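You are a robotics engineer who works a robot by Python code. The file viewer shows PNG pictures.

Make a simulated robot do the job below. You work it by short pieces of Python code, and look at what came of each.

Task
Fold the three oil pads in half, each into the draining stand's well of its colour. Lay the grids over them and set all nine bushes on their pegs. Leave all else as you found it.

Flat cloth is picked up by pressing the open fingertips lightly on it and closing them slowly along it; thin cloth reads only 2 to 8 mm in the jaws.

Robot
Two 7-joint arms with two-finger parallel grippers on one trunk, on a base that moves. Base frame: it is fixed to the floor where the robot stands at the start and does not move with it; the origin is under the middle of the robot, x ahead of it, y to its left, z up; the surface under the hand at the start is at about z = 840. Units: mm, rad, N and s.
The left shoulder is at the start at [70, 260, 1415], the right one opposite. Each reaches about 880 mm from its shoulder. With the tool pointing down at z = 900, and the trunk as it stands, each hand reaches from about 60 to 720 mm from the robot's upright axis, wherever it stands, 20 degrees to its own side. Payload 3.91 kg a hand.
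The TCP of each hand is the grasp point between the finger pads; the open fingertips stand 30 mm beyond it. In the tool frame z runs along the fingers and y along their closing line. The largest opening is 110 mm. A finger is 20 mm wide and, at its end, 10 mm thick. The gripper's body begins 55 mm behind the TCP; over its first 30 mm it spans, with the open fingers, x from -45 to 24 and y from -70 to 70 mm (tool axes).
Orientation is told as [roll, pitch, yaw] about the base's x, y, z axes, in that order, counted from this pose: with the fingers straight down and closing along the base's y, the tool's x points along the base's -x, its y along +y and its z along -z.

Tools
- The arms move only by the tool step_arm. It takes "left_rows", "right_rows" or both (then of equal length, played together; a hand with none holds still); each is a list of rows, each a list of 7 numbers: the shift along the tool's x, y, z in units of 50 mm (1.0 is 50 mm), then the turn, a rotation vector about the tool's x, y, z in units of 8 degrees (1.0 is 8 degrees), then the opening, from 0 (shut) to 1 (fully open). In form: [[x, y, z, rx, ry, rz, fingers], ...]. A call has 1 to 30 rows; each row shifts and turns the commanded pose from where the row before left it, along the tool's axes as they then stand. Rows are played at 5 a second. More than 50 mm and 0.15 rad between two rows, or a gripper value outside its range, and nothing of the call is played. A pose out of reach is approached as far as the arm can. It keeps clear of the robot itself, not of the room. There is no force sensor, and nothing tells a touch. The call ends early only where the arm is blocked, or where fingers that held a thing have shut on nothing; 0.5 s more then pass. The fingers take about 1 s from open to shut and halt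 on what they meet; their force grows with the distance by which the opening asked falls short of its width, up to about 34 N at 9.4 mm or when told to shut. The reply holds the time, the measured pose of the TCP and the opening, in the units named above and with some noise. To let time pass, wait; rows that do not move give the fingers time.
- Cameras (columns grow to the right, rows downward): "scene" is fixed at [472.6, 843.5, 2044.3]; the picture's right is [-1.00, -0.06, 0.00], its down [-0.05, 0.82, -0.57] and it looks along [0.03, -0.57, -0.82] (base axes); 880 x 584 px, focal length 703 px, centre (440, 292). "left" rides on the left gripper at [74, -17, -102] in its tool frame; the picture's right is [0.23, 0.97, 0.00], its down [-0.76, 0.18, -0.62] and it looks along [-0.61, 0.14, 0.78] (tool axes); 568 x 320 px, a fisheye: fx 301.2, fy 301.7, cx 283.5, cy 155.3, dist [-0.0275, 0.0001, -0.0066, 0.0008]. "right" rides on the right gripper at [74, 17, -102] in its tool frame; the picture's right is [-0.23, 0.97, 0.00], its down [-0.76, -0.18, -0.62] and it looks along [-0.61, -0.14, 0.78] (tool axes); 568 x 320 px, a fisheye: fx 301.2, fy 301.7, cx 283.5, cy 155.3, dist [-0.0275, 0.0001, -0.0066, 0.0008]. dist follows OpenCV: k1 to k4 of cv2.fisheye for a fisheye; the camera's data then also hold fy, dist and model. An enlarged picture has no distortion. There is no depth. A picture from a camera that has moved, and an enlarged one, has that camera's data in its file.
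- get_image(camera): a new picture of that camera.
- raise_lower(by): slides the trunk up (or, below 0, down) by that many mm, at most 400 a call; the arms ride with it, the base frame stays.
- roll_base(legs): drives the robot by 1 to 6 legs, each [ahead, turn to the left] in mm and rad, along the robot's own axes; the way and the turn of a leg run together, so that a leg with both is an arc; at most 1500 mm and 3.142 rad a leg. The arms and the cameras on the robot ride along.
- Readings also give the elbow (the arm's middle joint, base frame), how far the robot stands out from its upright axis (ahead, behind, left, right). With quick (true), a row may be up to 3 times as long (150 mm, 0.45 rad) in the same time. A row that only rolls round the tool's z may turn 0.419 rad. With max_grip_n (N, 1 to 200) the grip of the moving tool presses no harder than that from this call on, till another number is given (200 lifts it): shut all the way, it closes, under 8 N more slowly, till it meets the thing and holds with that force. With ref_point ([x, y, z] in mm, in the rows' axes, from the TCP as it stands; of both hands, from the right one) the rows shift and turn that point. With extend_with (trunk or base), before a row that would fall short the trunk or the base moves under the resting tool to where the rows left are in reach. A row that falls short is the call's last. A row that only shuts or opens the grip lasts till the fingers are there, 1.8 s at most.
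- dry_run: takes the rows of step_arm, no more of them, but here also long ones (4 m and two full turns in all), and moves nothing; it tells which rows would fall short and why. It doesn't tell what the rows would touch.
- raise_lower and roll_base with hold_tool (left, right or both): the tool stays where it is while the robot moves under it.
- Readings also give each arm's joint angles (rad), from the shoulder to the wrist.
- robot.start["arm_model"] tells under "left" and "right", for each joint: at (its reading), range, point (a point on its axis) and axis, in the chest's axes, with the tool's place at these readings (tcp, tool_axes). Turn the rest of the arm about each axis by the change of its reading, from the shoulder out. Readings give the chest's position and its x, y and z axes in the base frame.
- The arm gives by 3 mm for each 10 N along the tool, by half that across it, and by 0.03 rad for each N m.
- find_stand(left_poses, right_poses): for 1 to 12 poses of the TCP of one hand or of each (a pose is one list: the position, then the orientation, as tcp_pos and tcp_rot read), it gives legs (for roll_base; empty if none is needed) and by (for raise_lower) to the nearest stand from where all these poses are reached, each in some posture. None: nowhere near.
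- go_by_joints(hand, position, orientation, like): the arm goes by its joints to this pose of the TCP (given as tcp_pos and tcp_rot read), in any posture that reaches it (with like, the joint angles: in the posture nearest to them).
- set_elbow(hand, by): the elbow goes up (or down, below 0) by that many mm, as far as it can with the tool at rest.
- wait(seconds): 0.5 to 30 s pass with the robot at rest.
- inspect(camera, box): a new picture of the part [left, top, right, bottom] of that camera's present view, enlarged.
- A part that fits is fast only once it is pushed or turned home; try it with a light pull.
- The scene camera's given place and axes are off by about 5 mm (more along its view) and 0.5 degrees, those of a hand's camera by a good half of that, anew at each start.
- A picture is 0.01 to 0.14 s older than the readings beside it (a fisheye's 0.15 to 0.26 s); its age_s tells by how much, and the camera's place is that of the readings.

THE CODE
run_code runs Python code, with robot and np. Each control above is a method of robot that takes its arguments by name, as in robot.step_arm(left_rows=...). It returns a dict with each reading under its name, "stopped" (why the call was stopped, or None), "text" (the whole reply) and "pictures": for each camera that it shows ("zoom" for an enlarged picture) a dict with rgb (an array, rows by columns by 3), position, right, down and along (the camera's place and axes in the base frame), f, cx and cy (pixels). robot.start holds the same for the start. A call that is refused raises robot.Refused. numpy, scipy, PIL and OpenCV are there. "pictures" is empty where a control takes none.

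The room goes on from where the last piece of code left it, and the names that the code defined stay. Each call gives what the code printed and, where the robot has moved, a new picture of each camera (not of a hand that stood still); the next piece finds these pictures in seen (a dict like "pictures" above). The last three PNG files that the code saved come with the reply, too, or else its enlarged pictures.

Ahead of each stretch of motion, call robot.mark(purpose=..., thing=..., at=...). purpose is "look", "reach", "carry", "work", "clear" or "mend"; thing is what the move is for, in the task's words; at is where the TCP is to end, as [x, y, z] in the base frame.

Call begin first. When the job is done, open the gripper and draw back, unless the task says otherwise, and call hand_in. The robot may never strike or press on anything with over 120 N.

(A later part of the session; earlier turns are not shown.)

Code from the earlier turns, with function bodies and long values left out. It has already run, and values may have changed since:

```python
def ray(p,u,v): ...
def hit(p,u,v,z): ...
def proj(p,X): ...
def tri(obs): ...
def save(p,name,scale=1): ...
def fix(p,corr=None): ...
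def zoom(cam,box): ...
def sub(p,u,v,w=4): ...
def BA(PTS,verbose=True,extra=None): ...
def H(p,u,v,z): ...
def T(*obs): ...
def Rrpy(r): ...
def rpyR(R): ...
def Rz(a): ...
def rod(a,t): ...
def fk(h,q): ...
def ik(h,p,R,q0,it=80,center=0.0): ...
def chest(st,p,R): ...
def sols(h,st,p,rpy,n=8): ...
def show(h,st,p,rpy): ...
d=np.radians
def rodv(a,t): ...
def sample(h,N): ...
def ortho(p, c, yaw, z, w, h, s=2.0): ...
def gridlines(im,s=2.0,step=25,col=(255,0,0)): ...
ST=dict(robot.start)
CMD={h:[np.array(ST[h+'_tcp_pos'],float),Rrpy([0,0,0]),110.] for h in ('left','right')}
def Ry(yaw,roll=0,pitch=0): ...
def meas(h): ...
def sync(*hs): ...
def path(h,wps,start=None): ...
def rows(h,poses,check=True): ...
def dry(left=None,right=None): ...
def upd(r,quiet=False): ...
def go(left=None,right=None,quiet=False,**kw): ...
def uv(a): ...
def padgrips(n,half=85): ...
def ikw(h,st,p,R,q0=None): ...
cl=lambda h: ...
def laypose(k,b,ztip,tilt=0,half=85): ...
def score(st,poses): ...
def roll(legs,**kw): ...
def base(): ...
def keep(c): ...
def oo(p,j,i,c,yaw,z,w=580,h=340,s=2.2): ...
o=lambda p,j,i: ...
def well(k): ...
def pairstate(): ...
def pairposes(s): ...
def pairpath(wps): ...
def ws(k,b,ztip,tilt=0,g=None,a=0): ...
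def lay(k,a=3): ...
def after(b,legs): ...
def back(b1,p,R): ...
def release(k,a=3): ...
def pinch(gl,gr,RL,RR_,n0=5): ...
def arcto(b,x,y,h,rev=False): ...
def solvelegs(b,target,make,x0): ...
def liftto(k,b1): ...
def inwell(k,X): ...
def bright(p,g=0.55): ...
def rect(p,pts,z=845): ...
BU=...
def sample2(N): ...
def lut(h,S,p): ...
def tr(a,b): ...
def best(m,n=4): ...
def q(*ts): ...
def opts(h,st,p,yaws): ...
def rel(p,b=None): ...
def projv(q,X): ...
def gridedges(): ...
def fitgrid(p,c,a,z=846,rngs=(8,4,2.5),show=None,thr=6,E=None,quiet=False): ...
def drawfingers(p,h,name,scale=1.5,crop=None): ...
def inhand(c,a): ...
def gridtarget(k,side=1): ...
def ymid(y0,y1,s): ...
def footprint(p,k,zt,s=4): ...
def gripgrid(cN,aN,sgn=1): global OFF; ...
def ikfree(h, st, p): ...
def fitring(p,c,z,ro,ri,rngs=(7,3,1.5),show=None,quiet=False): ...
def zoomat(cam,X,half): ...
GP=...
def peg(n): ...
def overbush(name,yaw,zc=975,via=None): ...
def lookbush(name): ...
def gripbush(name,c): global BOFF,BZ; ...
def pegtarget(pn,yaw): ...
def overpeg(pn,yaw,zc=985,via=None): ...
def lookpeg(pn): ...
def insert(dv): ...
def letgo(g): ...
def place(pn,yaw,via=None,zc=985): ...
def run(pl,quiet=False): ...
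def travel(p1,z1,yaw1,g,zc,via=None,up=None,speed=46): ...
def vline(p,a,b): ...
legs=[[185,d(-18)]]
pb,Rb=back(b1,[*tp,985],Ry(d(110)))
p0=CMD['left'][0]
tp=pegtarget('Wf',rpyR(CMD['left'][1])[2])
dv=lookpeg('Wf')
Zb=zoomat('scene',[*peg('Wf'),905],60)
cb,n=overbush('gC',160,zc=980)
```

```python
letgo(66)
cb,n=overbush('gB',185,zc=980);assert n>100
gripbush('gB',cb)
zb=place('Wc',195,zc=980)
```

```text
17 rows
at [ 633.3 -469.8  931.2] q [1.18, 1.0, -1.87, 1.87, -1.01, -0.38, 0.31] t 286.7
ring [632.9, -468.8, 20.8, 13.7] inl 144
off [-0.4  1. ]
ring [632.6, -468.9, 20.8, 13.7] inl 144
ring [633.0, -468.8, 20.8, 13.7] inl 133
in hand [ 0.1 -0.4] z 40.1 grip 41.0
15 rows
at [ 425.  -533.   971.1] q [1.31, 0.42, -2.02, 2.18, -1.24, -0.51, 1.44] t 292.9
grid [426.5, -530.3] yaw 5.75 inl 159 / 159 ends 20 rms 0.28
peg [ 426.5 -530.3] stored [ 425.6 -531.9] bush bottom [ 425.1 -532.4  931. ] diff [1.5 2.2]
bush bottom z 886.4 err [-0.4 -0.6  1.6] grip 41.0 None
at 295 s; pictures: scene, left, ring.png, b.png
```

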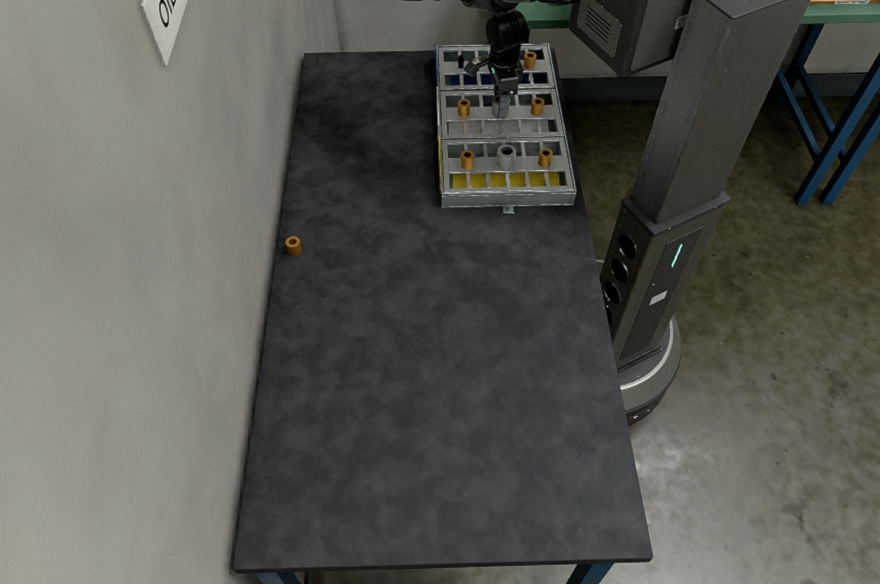

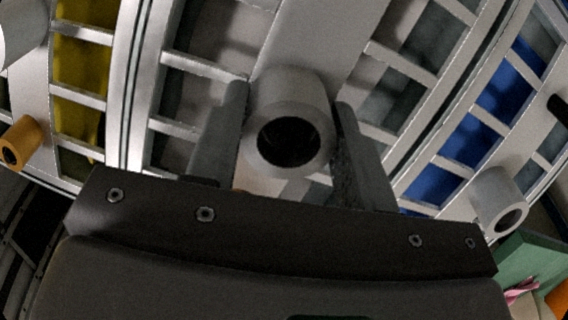

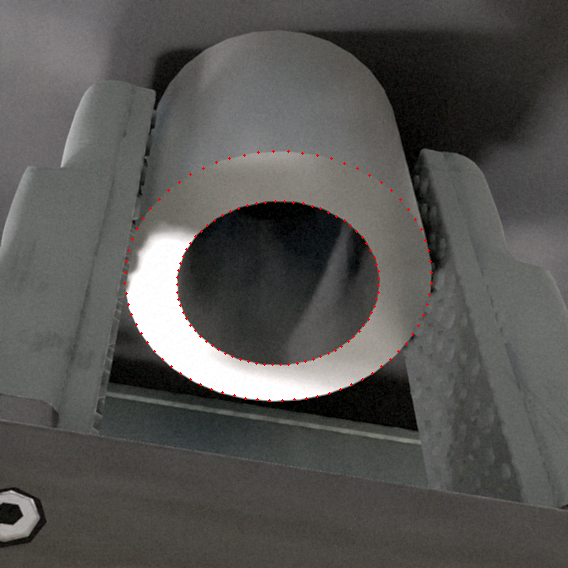

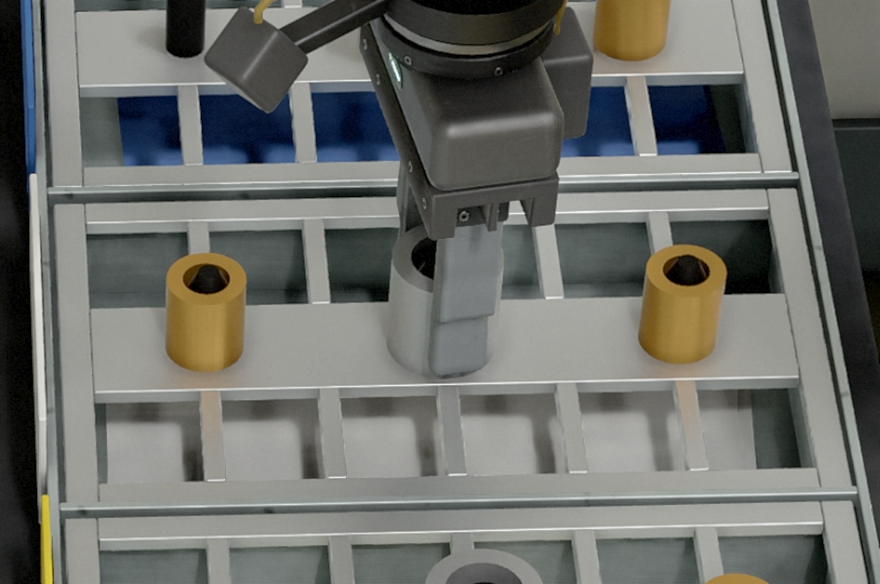

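```python
TILT=d(22)
def Rt(yaw,t=TILT): return Rrpy([0,-t,yaw])
cE=BU['oE']+[2.5,-1.5];RE=Rt(d(5.7))
def tcpfor(c,zc,R): return np.r_[c,zc]-18*R[:,2]
def sweep(p1,yaw0,yaw1,t0,t1,g,zc,zu,n=None,via=None):
    base_=travel(p1[:2],p1[2],yaw0,g,zc,via=via,up=zu,speed=n);p0=CMD['left'][0];out=[]
    S_=np.r_[0,np.cumsum(np.linalg.norm(np.diff([p0[:2]]+[b[0][:2] for b in base_],axis=0),axis=1))][1:];F=S_/S_[-1]
    for (p,_,gg),f in zip(base_,F): out.append((p,Rt(yaw0+(yaw1-yaw0)*f,t0+(t1-t0)*min(1,f*1.3)),gg))
    return out
hover=tcpfor(cE,862,RE)+[-8,-1,48]
pl=sweep(hover,d(195),d(365.7),0,TILT,56,980,962,n=27,via=[650,-330]);print(len(pl))
def trace(pl,every=3):
    q_=np.array(ST['left_joint angles']);st_=base();nw=np.array([0.995,0.0995]);w0=BU['oE']@nw+39
    for i,(p,R,g) in enumerate(pl):
        pc,Rc=chest(st_,p,R);q_,e,P=ik('left',pc,Rc,q_,25,0.05)
        if i%every==0 or i==len(pl)-1:
            Pw=(Rz(st_[2])@P.T).T+[st_[0],st_[1],st_[3]]
            pts=[p+R@np.array(x) for x in [(-45,70,-55),(-45,-70,-55),(-45,0,-120),(24,70,-55),(24,-70,-55),(100,-17,-102),(-10,40,30),(-10,-40,30)]]
            print(i,np.round(p),np.round(q_,2).tolist(),'e%.0f'%e,'wall: j5 %.0f j6 %.0f hand %.0f'%(w0-Pw[4,:2]@nw,w0-Pw[5,:2]@nw,min(w0-x[:2]@nw for x in pts)),'camz %.0f'%(pts[5][2]))
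    return q_
trace(pl+[(tcpfor(cE,862,RE),RE,56)])
print(max(np.linalg.norm(x[3:6]) for x in rows('left',pl,False))*d(8))
print(robot.dry_run(left_rows=rows('left',pl[1:-2:2]+[pl[-1],(tcpfor(cE,862,RE),RE,56)],False))['text'])
for y in (250,270,292): 
    R=Rt(d(y));q_,e,mg,P=ikw('left',base(),tcpfor(peg('Bf'),908,R),R,np.array([1.3,0.3,-1.9,1.4,-1.0,-0.2,2.]));print(y,np.round(q_,2).tolist(),round(e,1),round(mg,2))
```

```text
30
0 [ 427. -530.  938.] [1.22, 0.44, -2.02, 2.1, -1.19, -0.57, 1.32] e0 wall: j5 497 j6 514 hand 418 camz 1040
3 [ 456. -506.  980.] [1.32, 0.58, -2.02, 2.26, -1.19, -0.53, 1.49] e0 wall: j5 459 j6 477 hand 391 camz 1079
6 [ 518. -454.  980.] [1.23, 0.95, -1.93, 2.29, -1.08, -0.56, 1.49] e0 wall: j5 367 j6 402 hand 347 camz 1072
9 [ 578. -400.  980.] [1.05, 1.29, -1.78, 2.26, -0.88, -0.53, 1.43] e0 wall: j5 296 j6 338 hand 274 camz 1064
12 [ 636. -344.  980.] [0.86, 1.53, -1.69, 2.18, -0.6, -0.45, 1.45] e0 wall: j5 252 j6 287 hand 217 camz 1056
15 [ 692. -286.  980.] [0.69, 1.67, -1.68, 2.09, -0.31, -0.38, 1.6] e0 wall: j5 227 j6 246 hand 151 camz 1048
18 [ 746. -227.  980.] [0.57, 1.73, -1.7, 1.97, -0.09, -0.35, 1.86] e0 wall: j5 208 j6 213 hand 100 camz 1040
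21 [ 798. -165.  980.] [0.5, 1.75, -1.68, 1.82, -0.09, -0.32, 2.23] e0 wall: j5 179 j6 174 hand 61 camz 1037
24 [ 846. -106.  968.] [0.48, 1.7, -1.67, 1.6, -0.19, -0.24, 2.59] e0 wall: j5 140 j6 126 hand 32 camz 1025
27 [ 849. -102.  927.] [0.39, 1.6, -1.65, 1.48, -0.12, -0.23, 2.63] e0 wall: j5 137 j6 123 hand 30 camz 984
30 [ 857. -101.  879.] [0.28, 1.46, -1.59, 1.3, -0.08, -0.18, 2.64] e0 wall: j5 132 j6 115 hand 22 camz 936
0.13478404778447717
every row is in reach
250 [1.0, 0.63, -1.53, 1.57, -0.84, -0.4, 1.35] 0.0 0.63
270 [0.95, 0.61, -1.47, 1.63, -0.88, -0.61, 1.7] 0.0 0.59
292 [0.89, 0.54, -1.36, 1.64, -1.03, -0.83, 2.12] 0.0 0.43
at 295 s; pictures: scene
```

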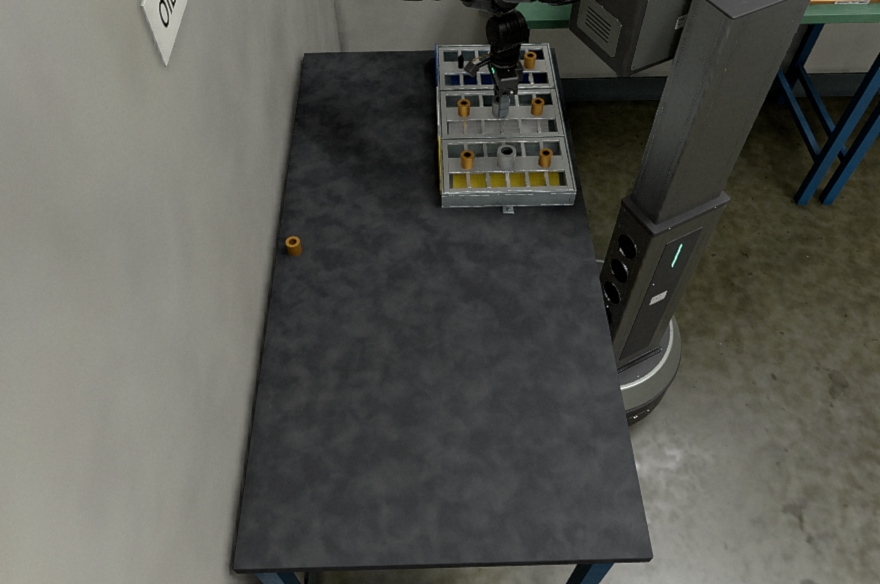

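```python
letgo(66)
robot.mark(purpose='reach',thing='bush',at=[*map(float,tcpfor(cE,862,RE))])
pl=sweep(hover,d(195),d(365.7),0,TILT,56,980,962,n=27,via=[650,-330])
run(pl)
Z=zoomat('left',[*cE,871.5],70);cb,n=fitring(Z,cE,871.5,15,8.8,show='ring.png');print(cE,np.degrees(ST['left_tcp_rot']))
ZS=zoom('scene',[240,120,420,280]);save(bright(ZS,.8),'b.png')
```

```text
at [ 847.5 -100.5  927.6] q [1.06, 1.61, -2.28, 1.49, -0.16, -0.23, 2.6] t 302.5
ring [865.1, -99.0, 14.9, 8.8] inl 144
[ 863.7 -100.3] [  0.  -21.9   5.8]
at 303 s; pictures: scene, left, ring.png, b.png
```

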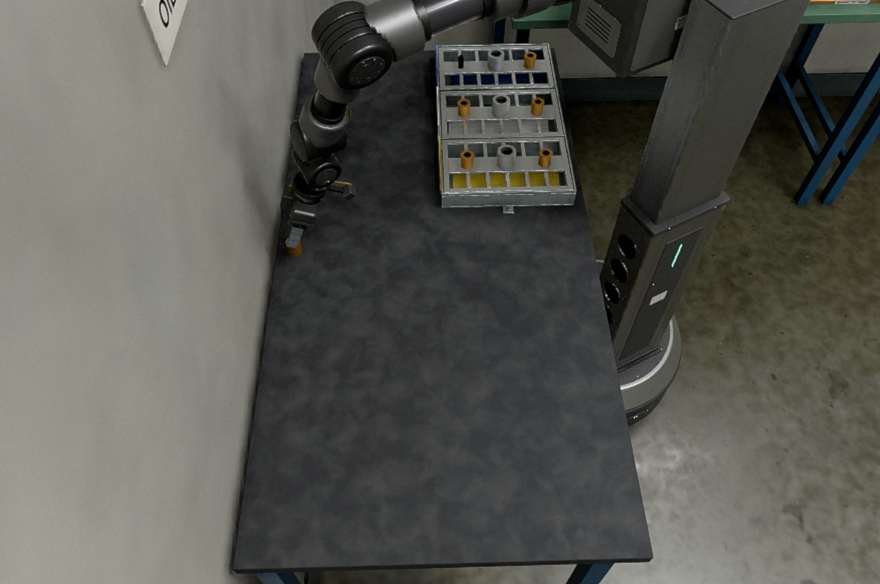

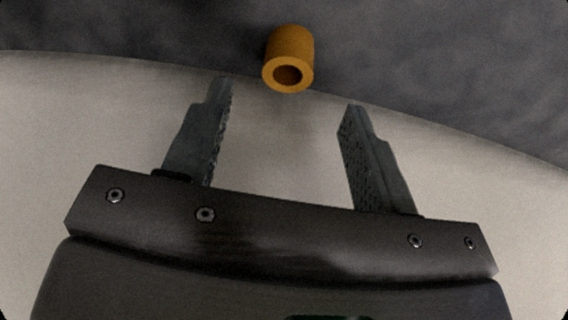

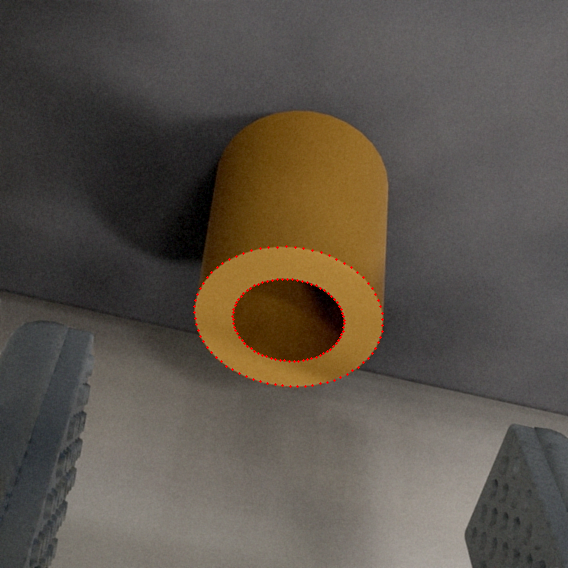

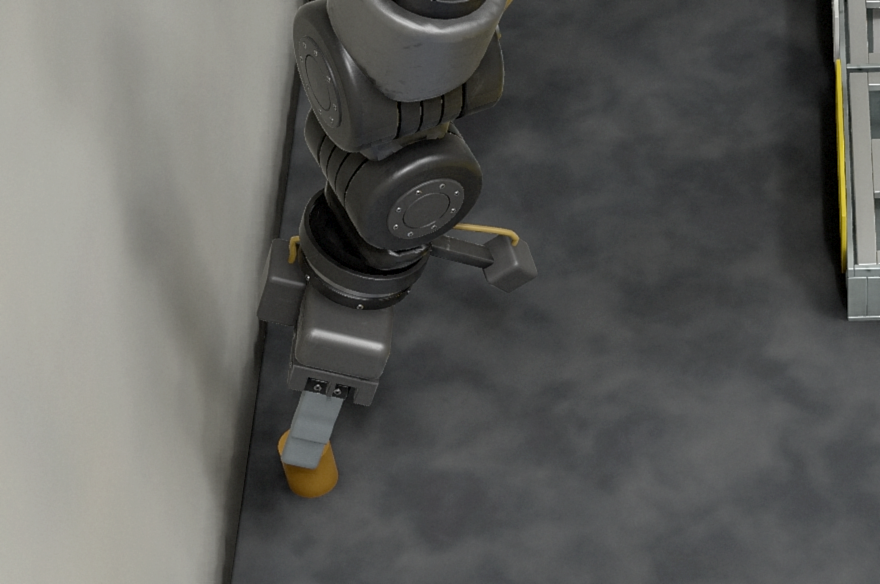

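```python
sync('left');c=cb+0.5*RE[:2,1];pg_=tcpfor(c,862,RE)
run(path('left',[(pg_+[-2,0,30],RE,56,2),(pg_,RE,56,3),(None,None,None,2)]))
Z=zoomat('left',[*c,871.5],85);c1,n=fitring(Z,c,871.5,15,8.8);assert n>70 and np.linalg.norm(c1-c)<4
go(path('left',[(None,None,0,1),(None,None,0,1)]),quiet=True)
Z=zoomat('left',[*c,871.5],85);c1,n=fitring(Z,c,871.5,15,8.8,show='ring.png')
P,R=meas('left');TOP=R.T@(np.r_[c1,871.5]-P);BOT=R.T@(np.r_[c1,840]-P);print(TOP,BOT,ST['left_grip_width'],np.degrees(ST['left_tcp_rot']))
assert 26<ST['left_grip_width']<32
RP=Rz(d(285-365.7))@RE
tgt=np.r_[peg('Bf')+[0.6,1.2],930]-RP@BOT
robot.mark(purpose='carry',thing='bush',at=[*map(float,tgt-[0,0,44])])
pl=sweep(tgt,d(365.7),d(285),TILT,TILT,0,987,935,n=46,via=[690,-400]);print(len(pl));trace(pl,4)
run(pl)
Zg=zoom('left',[40,0,540,220]);cg,ag=fitgrid(Zg,*GP['blue'],885.5,rngs=(4,2.5,1.5),show='f1.png')
P,R=meas('left');top=P+R@TOP;bot=P+R@BOT;Z=zoomat('left',top,85);c2,n=fitring(Z,top[:2],top[2],15,8.8,show='ring.png')
print('top',top,'bottom',bot,'peg',cg+90*uv(ag)[0],peg('Bf'))
```

```text
at [857.7 -99.5 878.8] q [0.72, 1.45, -2.13, 1.31, -0.01, -0.18, 2.71] t 304.4
ring [864.7, -98.8, 14.9, 8.8] inl 144
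ring [865.0, -98.0, 15.0, 8.9] inl 132
[-3.9  1.   9.2] [ 8.   0.9 38.4] 29.0 [  0.1 -22.2   5.8]
25
0 [858. -99. 891.] [0.65, 1.49, -2.0, 1.34, -0.06, -0.18, 2.67] e0 wall: j5 130 j6 113 hand 21 camz 948
4 [ 844. -124.  983.] [0.63, 1.74, -1.71, 1.66, -0.27, -0.27, 2.54] e0 wall: j5 141 j6 129 hand 33 camz 1040
8 [ 760. -274.  987.] [0.63, 1.64, -1.52, 2.02, -0.45, -0.59, 2.4] e0 wall: j5 206 j6 222 hand 110 camz 1044
12 [ 673. -432.  987.] [0.74, 1.29, -1.34, 2.15, -0.92, -0.8, 2.47] e0 wall: j5 271 j6 310 hand 195 camz 1044
16 [ 589. -586.  987.] [0.96, 0.86, -1.4, 2.03, -1.2, -0.8, 2.48] e0 wall: j5 347 j6 387 hand 285 camz 1044
20 [ 539. -682.  983.] [1.07, 0.62, -1.48, 1.82, -1.15, -0.72, 2.29] e0 wall: j5 392 j6 432 hand 345 camz 1040
24 [ 531. -696.  969.] [1.04, 0.58, -1.48, 1.75, -1.1, -0.72, 2.19] e0 wall: j5 397 j6 439 hand 355 camz 1026
at [ 531.3 -697.8  966.6] q [1.16, 0.57, -1.68, 1.76, -0.99, -0.67, 2.26] t 310.7
grid [443.7, -710.8] yaw 5.61 inl 99 / 103 ends 27 rms 0.26
ring [533.9, -702.7, 14.9, 8.8] inl 124
top [ 534.1 -704.3  959.5] bottom [ 534.2 -704.2  928. ] peg [ 533.3 -702. ] [ 532.9 -704.1]
at 311 s; pictures: scene, left, f1.png, ring.png
```

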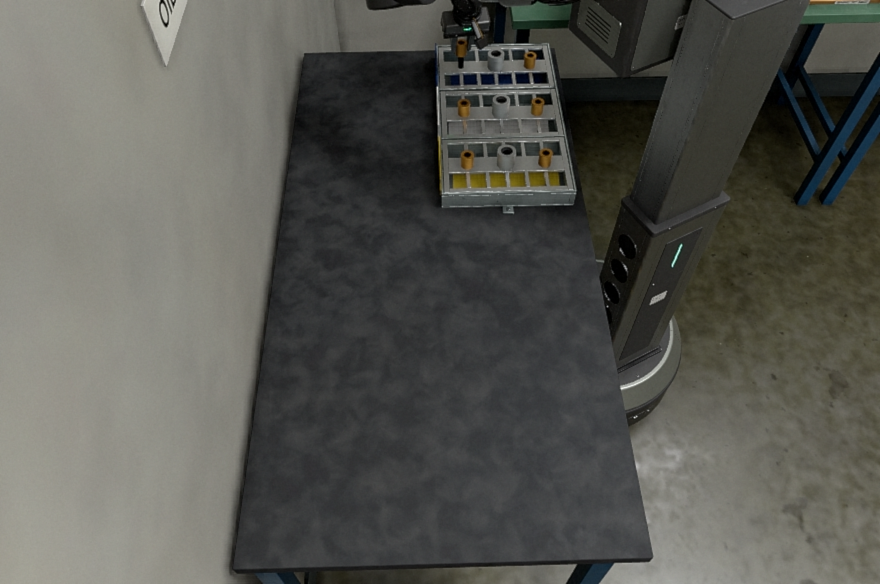

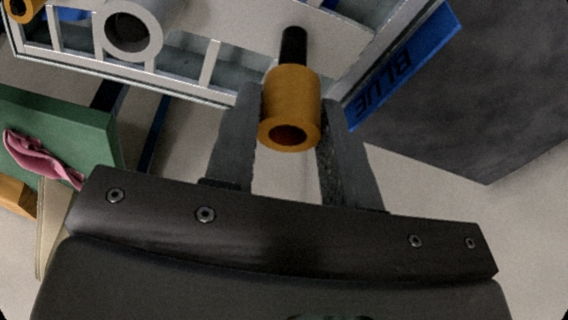

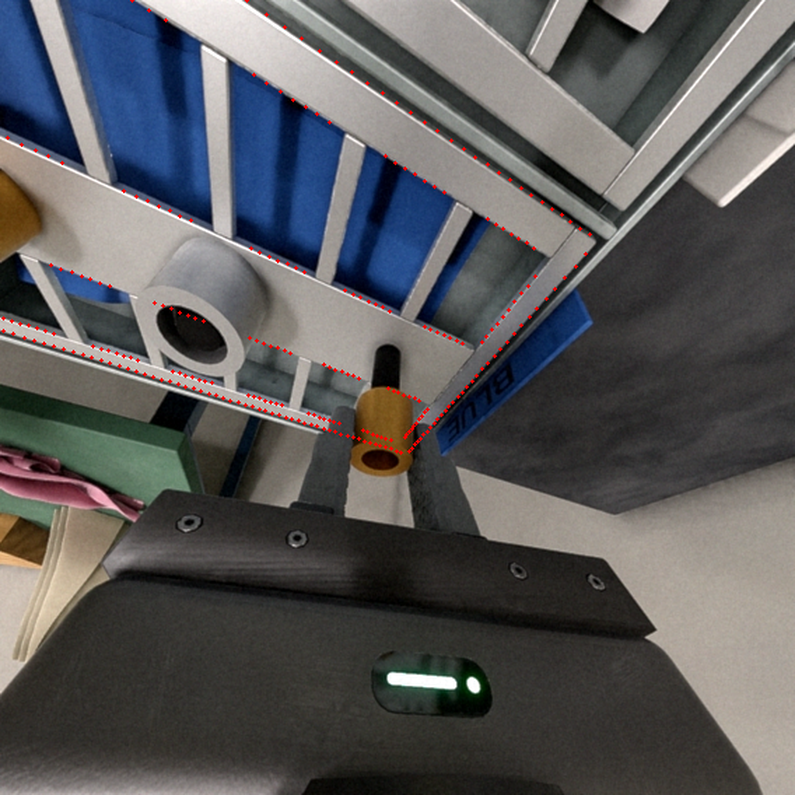

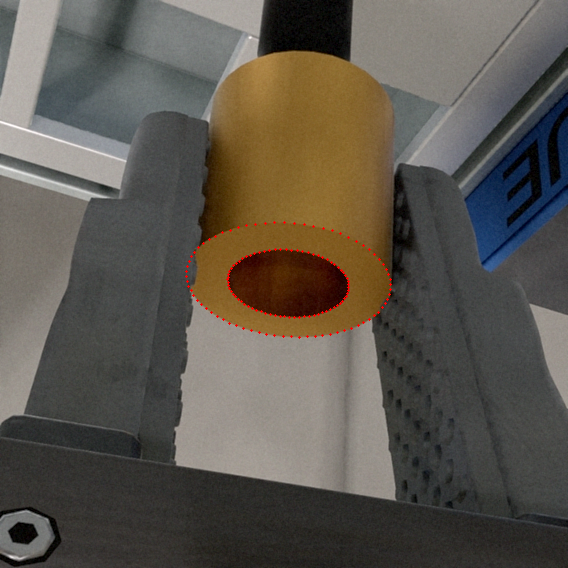

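```python
X=H(Z,302,51,bot[2]);e=X[:2]-fix(Z)['position'][:2];e/=np.linalg.norm(e);bc=X[:2]+15*e;print('bottom centre',bc)
assert np.linalg.norm(bc-bot[:2])<3.5
dv=np.array([533.4,-702.3])-(bc+bot[:2])/2;print(dv)
BZ=P[2]-bot[2]+(CMD['left'][0][2]-P[2])*0
zb=insert(dv)
Zb=zoomat('scene',[*peg('Bf'),905],45);save(bright(Zb,.7),'b.png')
```

```text
bottom centre [ 533.  -702.8]
[-0.2  1.2]
bush bottom z 886.1 err [ 0.8 -1.1  1.3] grip 29.0 None
at 313 s; pictures: scene, left, b.png
```

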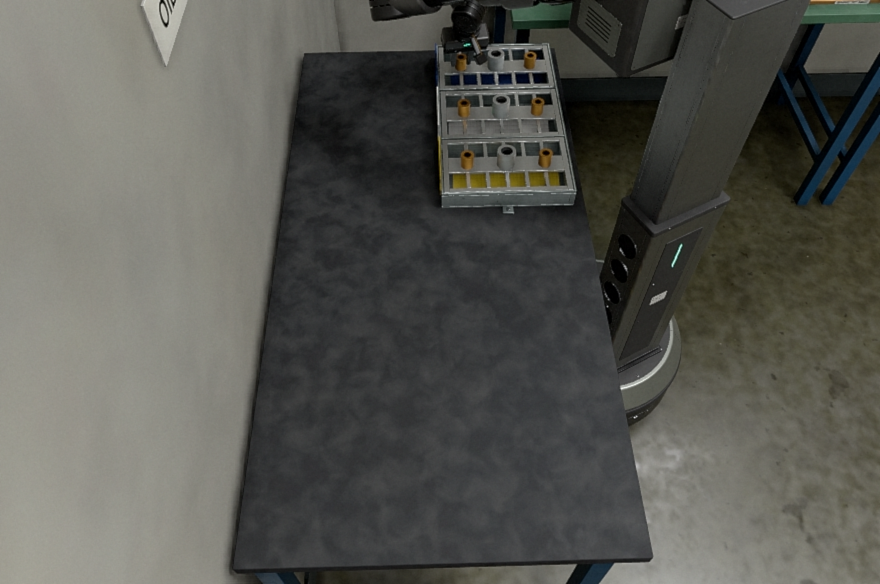

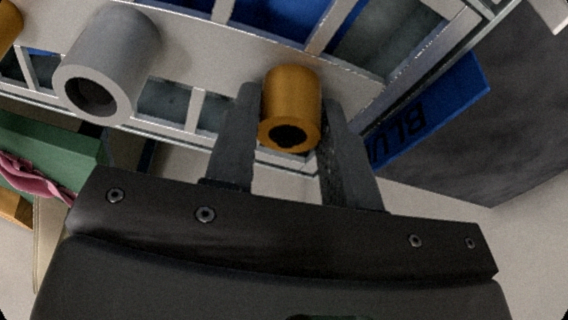

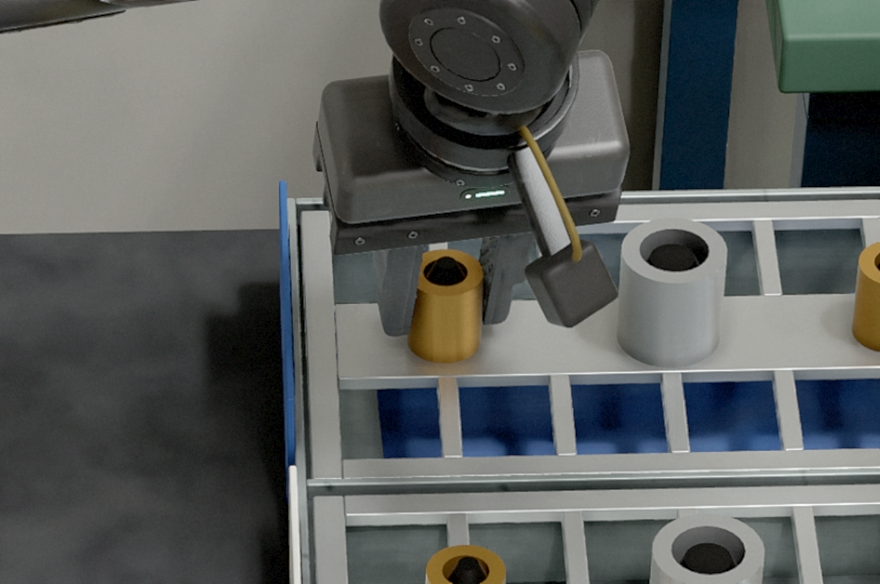

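```python
letgo(54)
robot.mark(purpose='clear',thing='bush',at=[680.,-520.,1050.])
p0=CMD['left'][0]
pl=path('left',[([*p0[:2],985],None,54,4),([680,-520,1050],Rt(d(275),d(8)),110,8),(None,None,None,2)])
run(pl)
Za=zoom('scene',[425,30,590,130]);Zb=zoom('scene',[425,100,600,220]);Zc=zoom('left',[0,0,330,260])
save(bright(Za,.8),'a.png');save(bright(Zb,.8),'b.png');save(bright(Zc,.8),'c.png',1.5)
print(ST['text'])
```

```text
at [ 680.1 -520.7 1049.1] q [1.35, 1.1, -1.65, 1.94, -1.22, -0.24, 1.89] t 316.7
time: 316.7
left_tcp_pos: [680.1, -520.7, 1049.1]
left_tcp_rot: [0.002, -0.136, -1.482]
left_grip_width: 109.5
left_joint angles: [1.353, 1.098, -1.653, 1.936, -1.216, -0.236, 1.89]
left_elbow: [731.0, -265.0, 1370.0]
right_tcp_pos: [69.7, -854.0, 1009.6]
right_tcp_rot: [-0.004, -0.002, -0.225]
right_grip_width: 55.5
right_joint angles: [1.56, 0.717, -2.15, 2.065, -1.045, -0.276, 2.065]
right_elbow: [-118.0, -928.0, 1395.0]
left joints allow a turn about the tool's z of: [4.887, -1.047]
trunk travel left (down, up): [-926.0, 14.0]
robot x, y, heading: [97.2, -351.6, -1.008]
stands out: [500.0, 280.0, 660.0, 570.0]
chest position: [97.2, -352.4, 1415.2]
chest axes: [[0.5338, -0.8456, -0.0003], [0.8456, 0.5338, 0.0], [0.0002, -0.0002, 1.0]]
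at 317 s; pictures: scene, left, a.png, b.png, c.png
```

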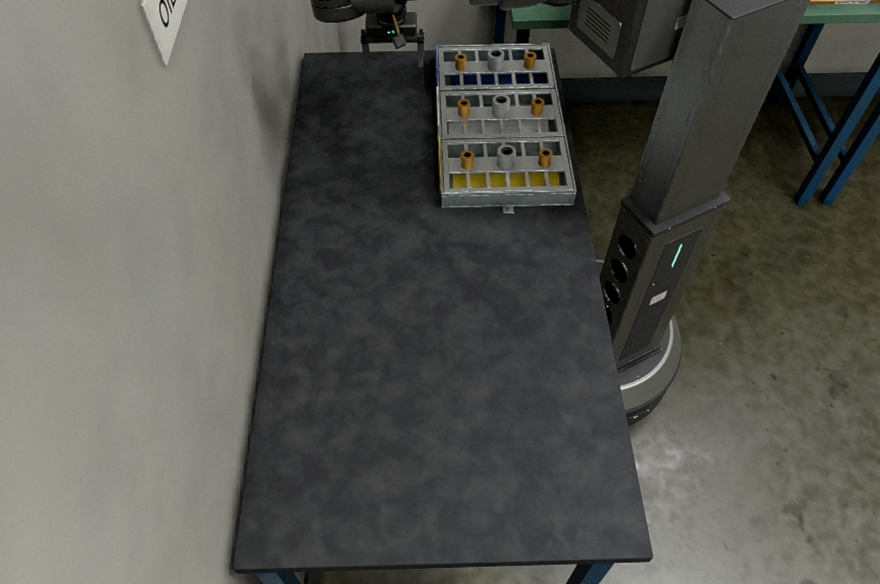

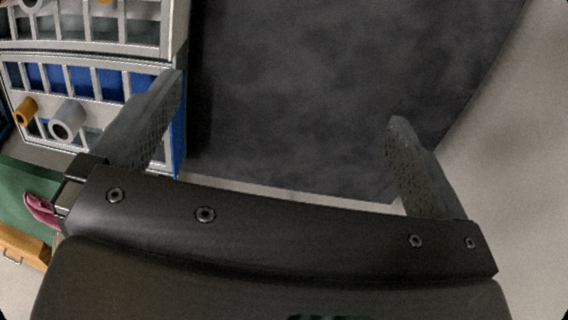

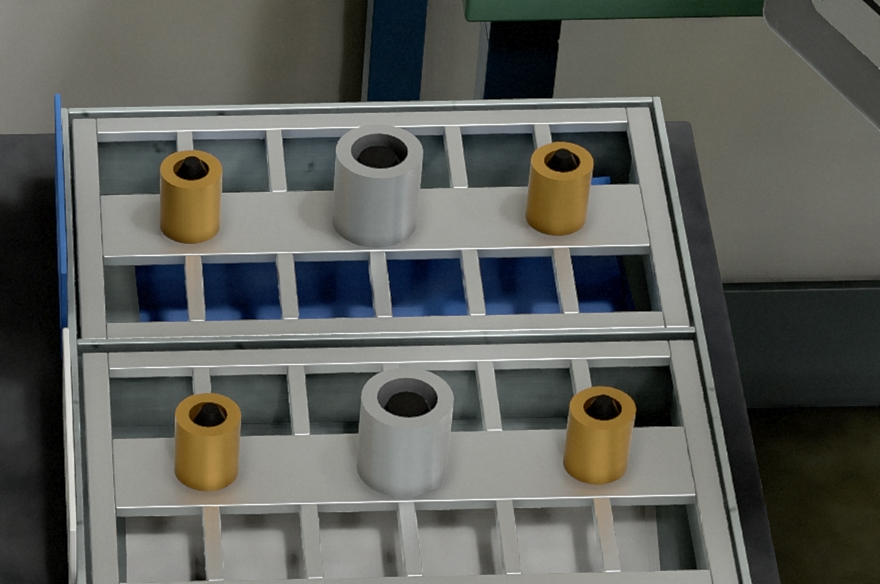

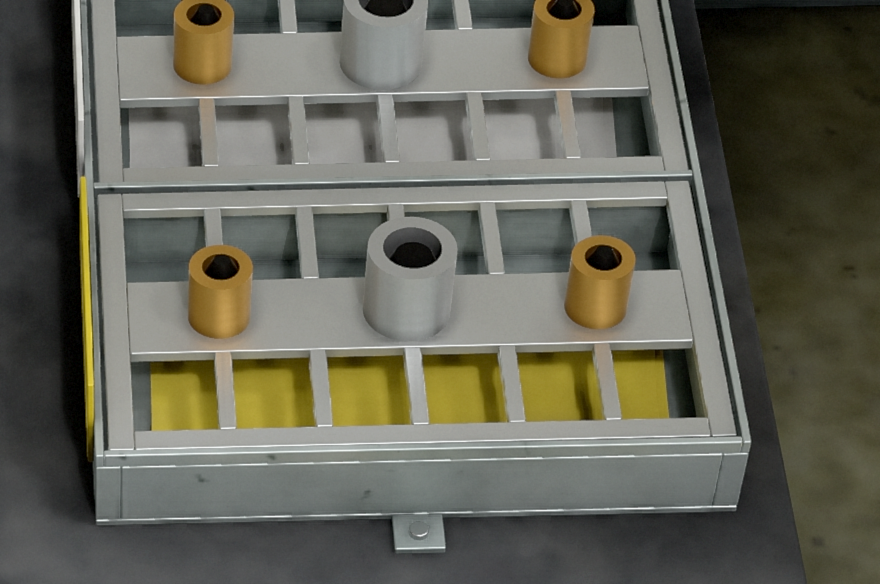

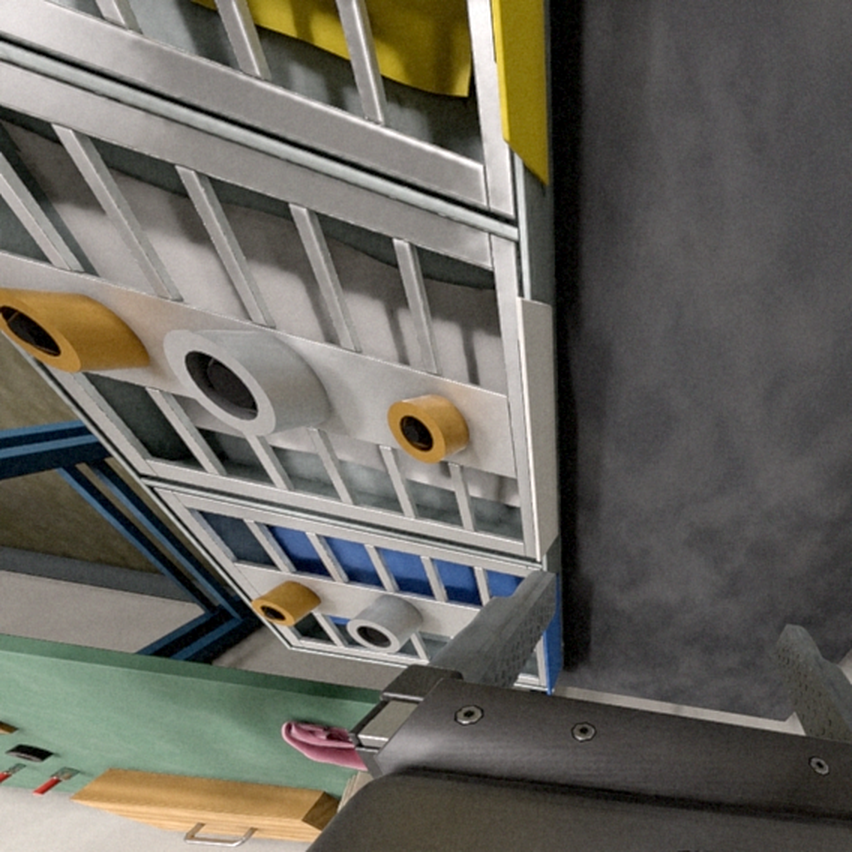

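Request:
hand_in()

```text
Handed in.
```

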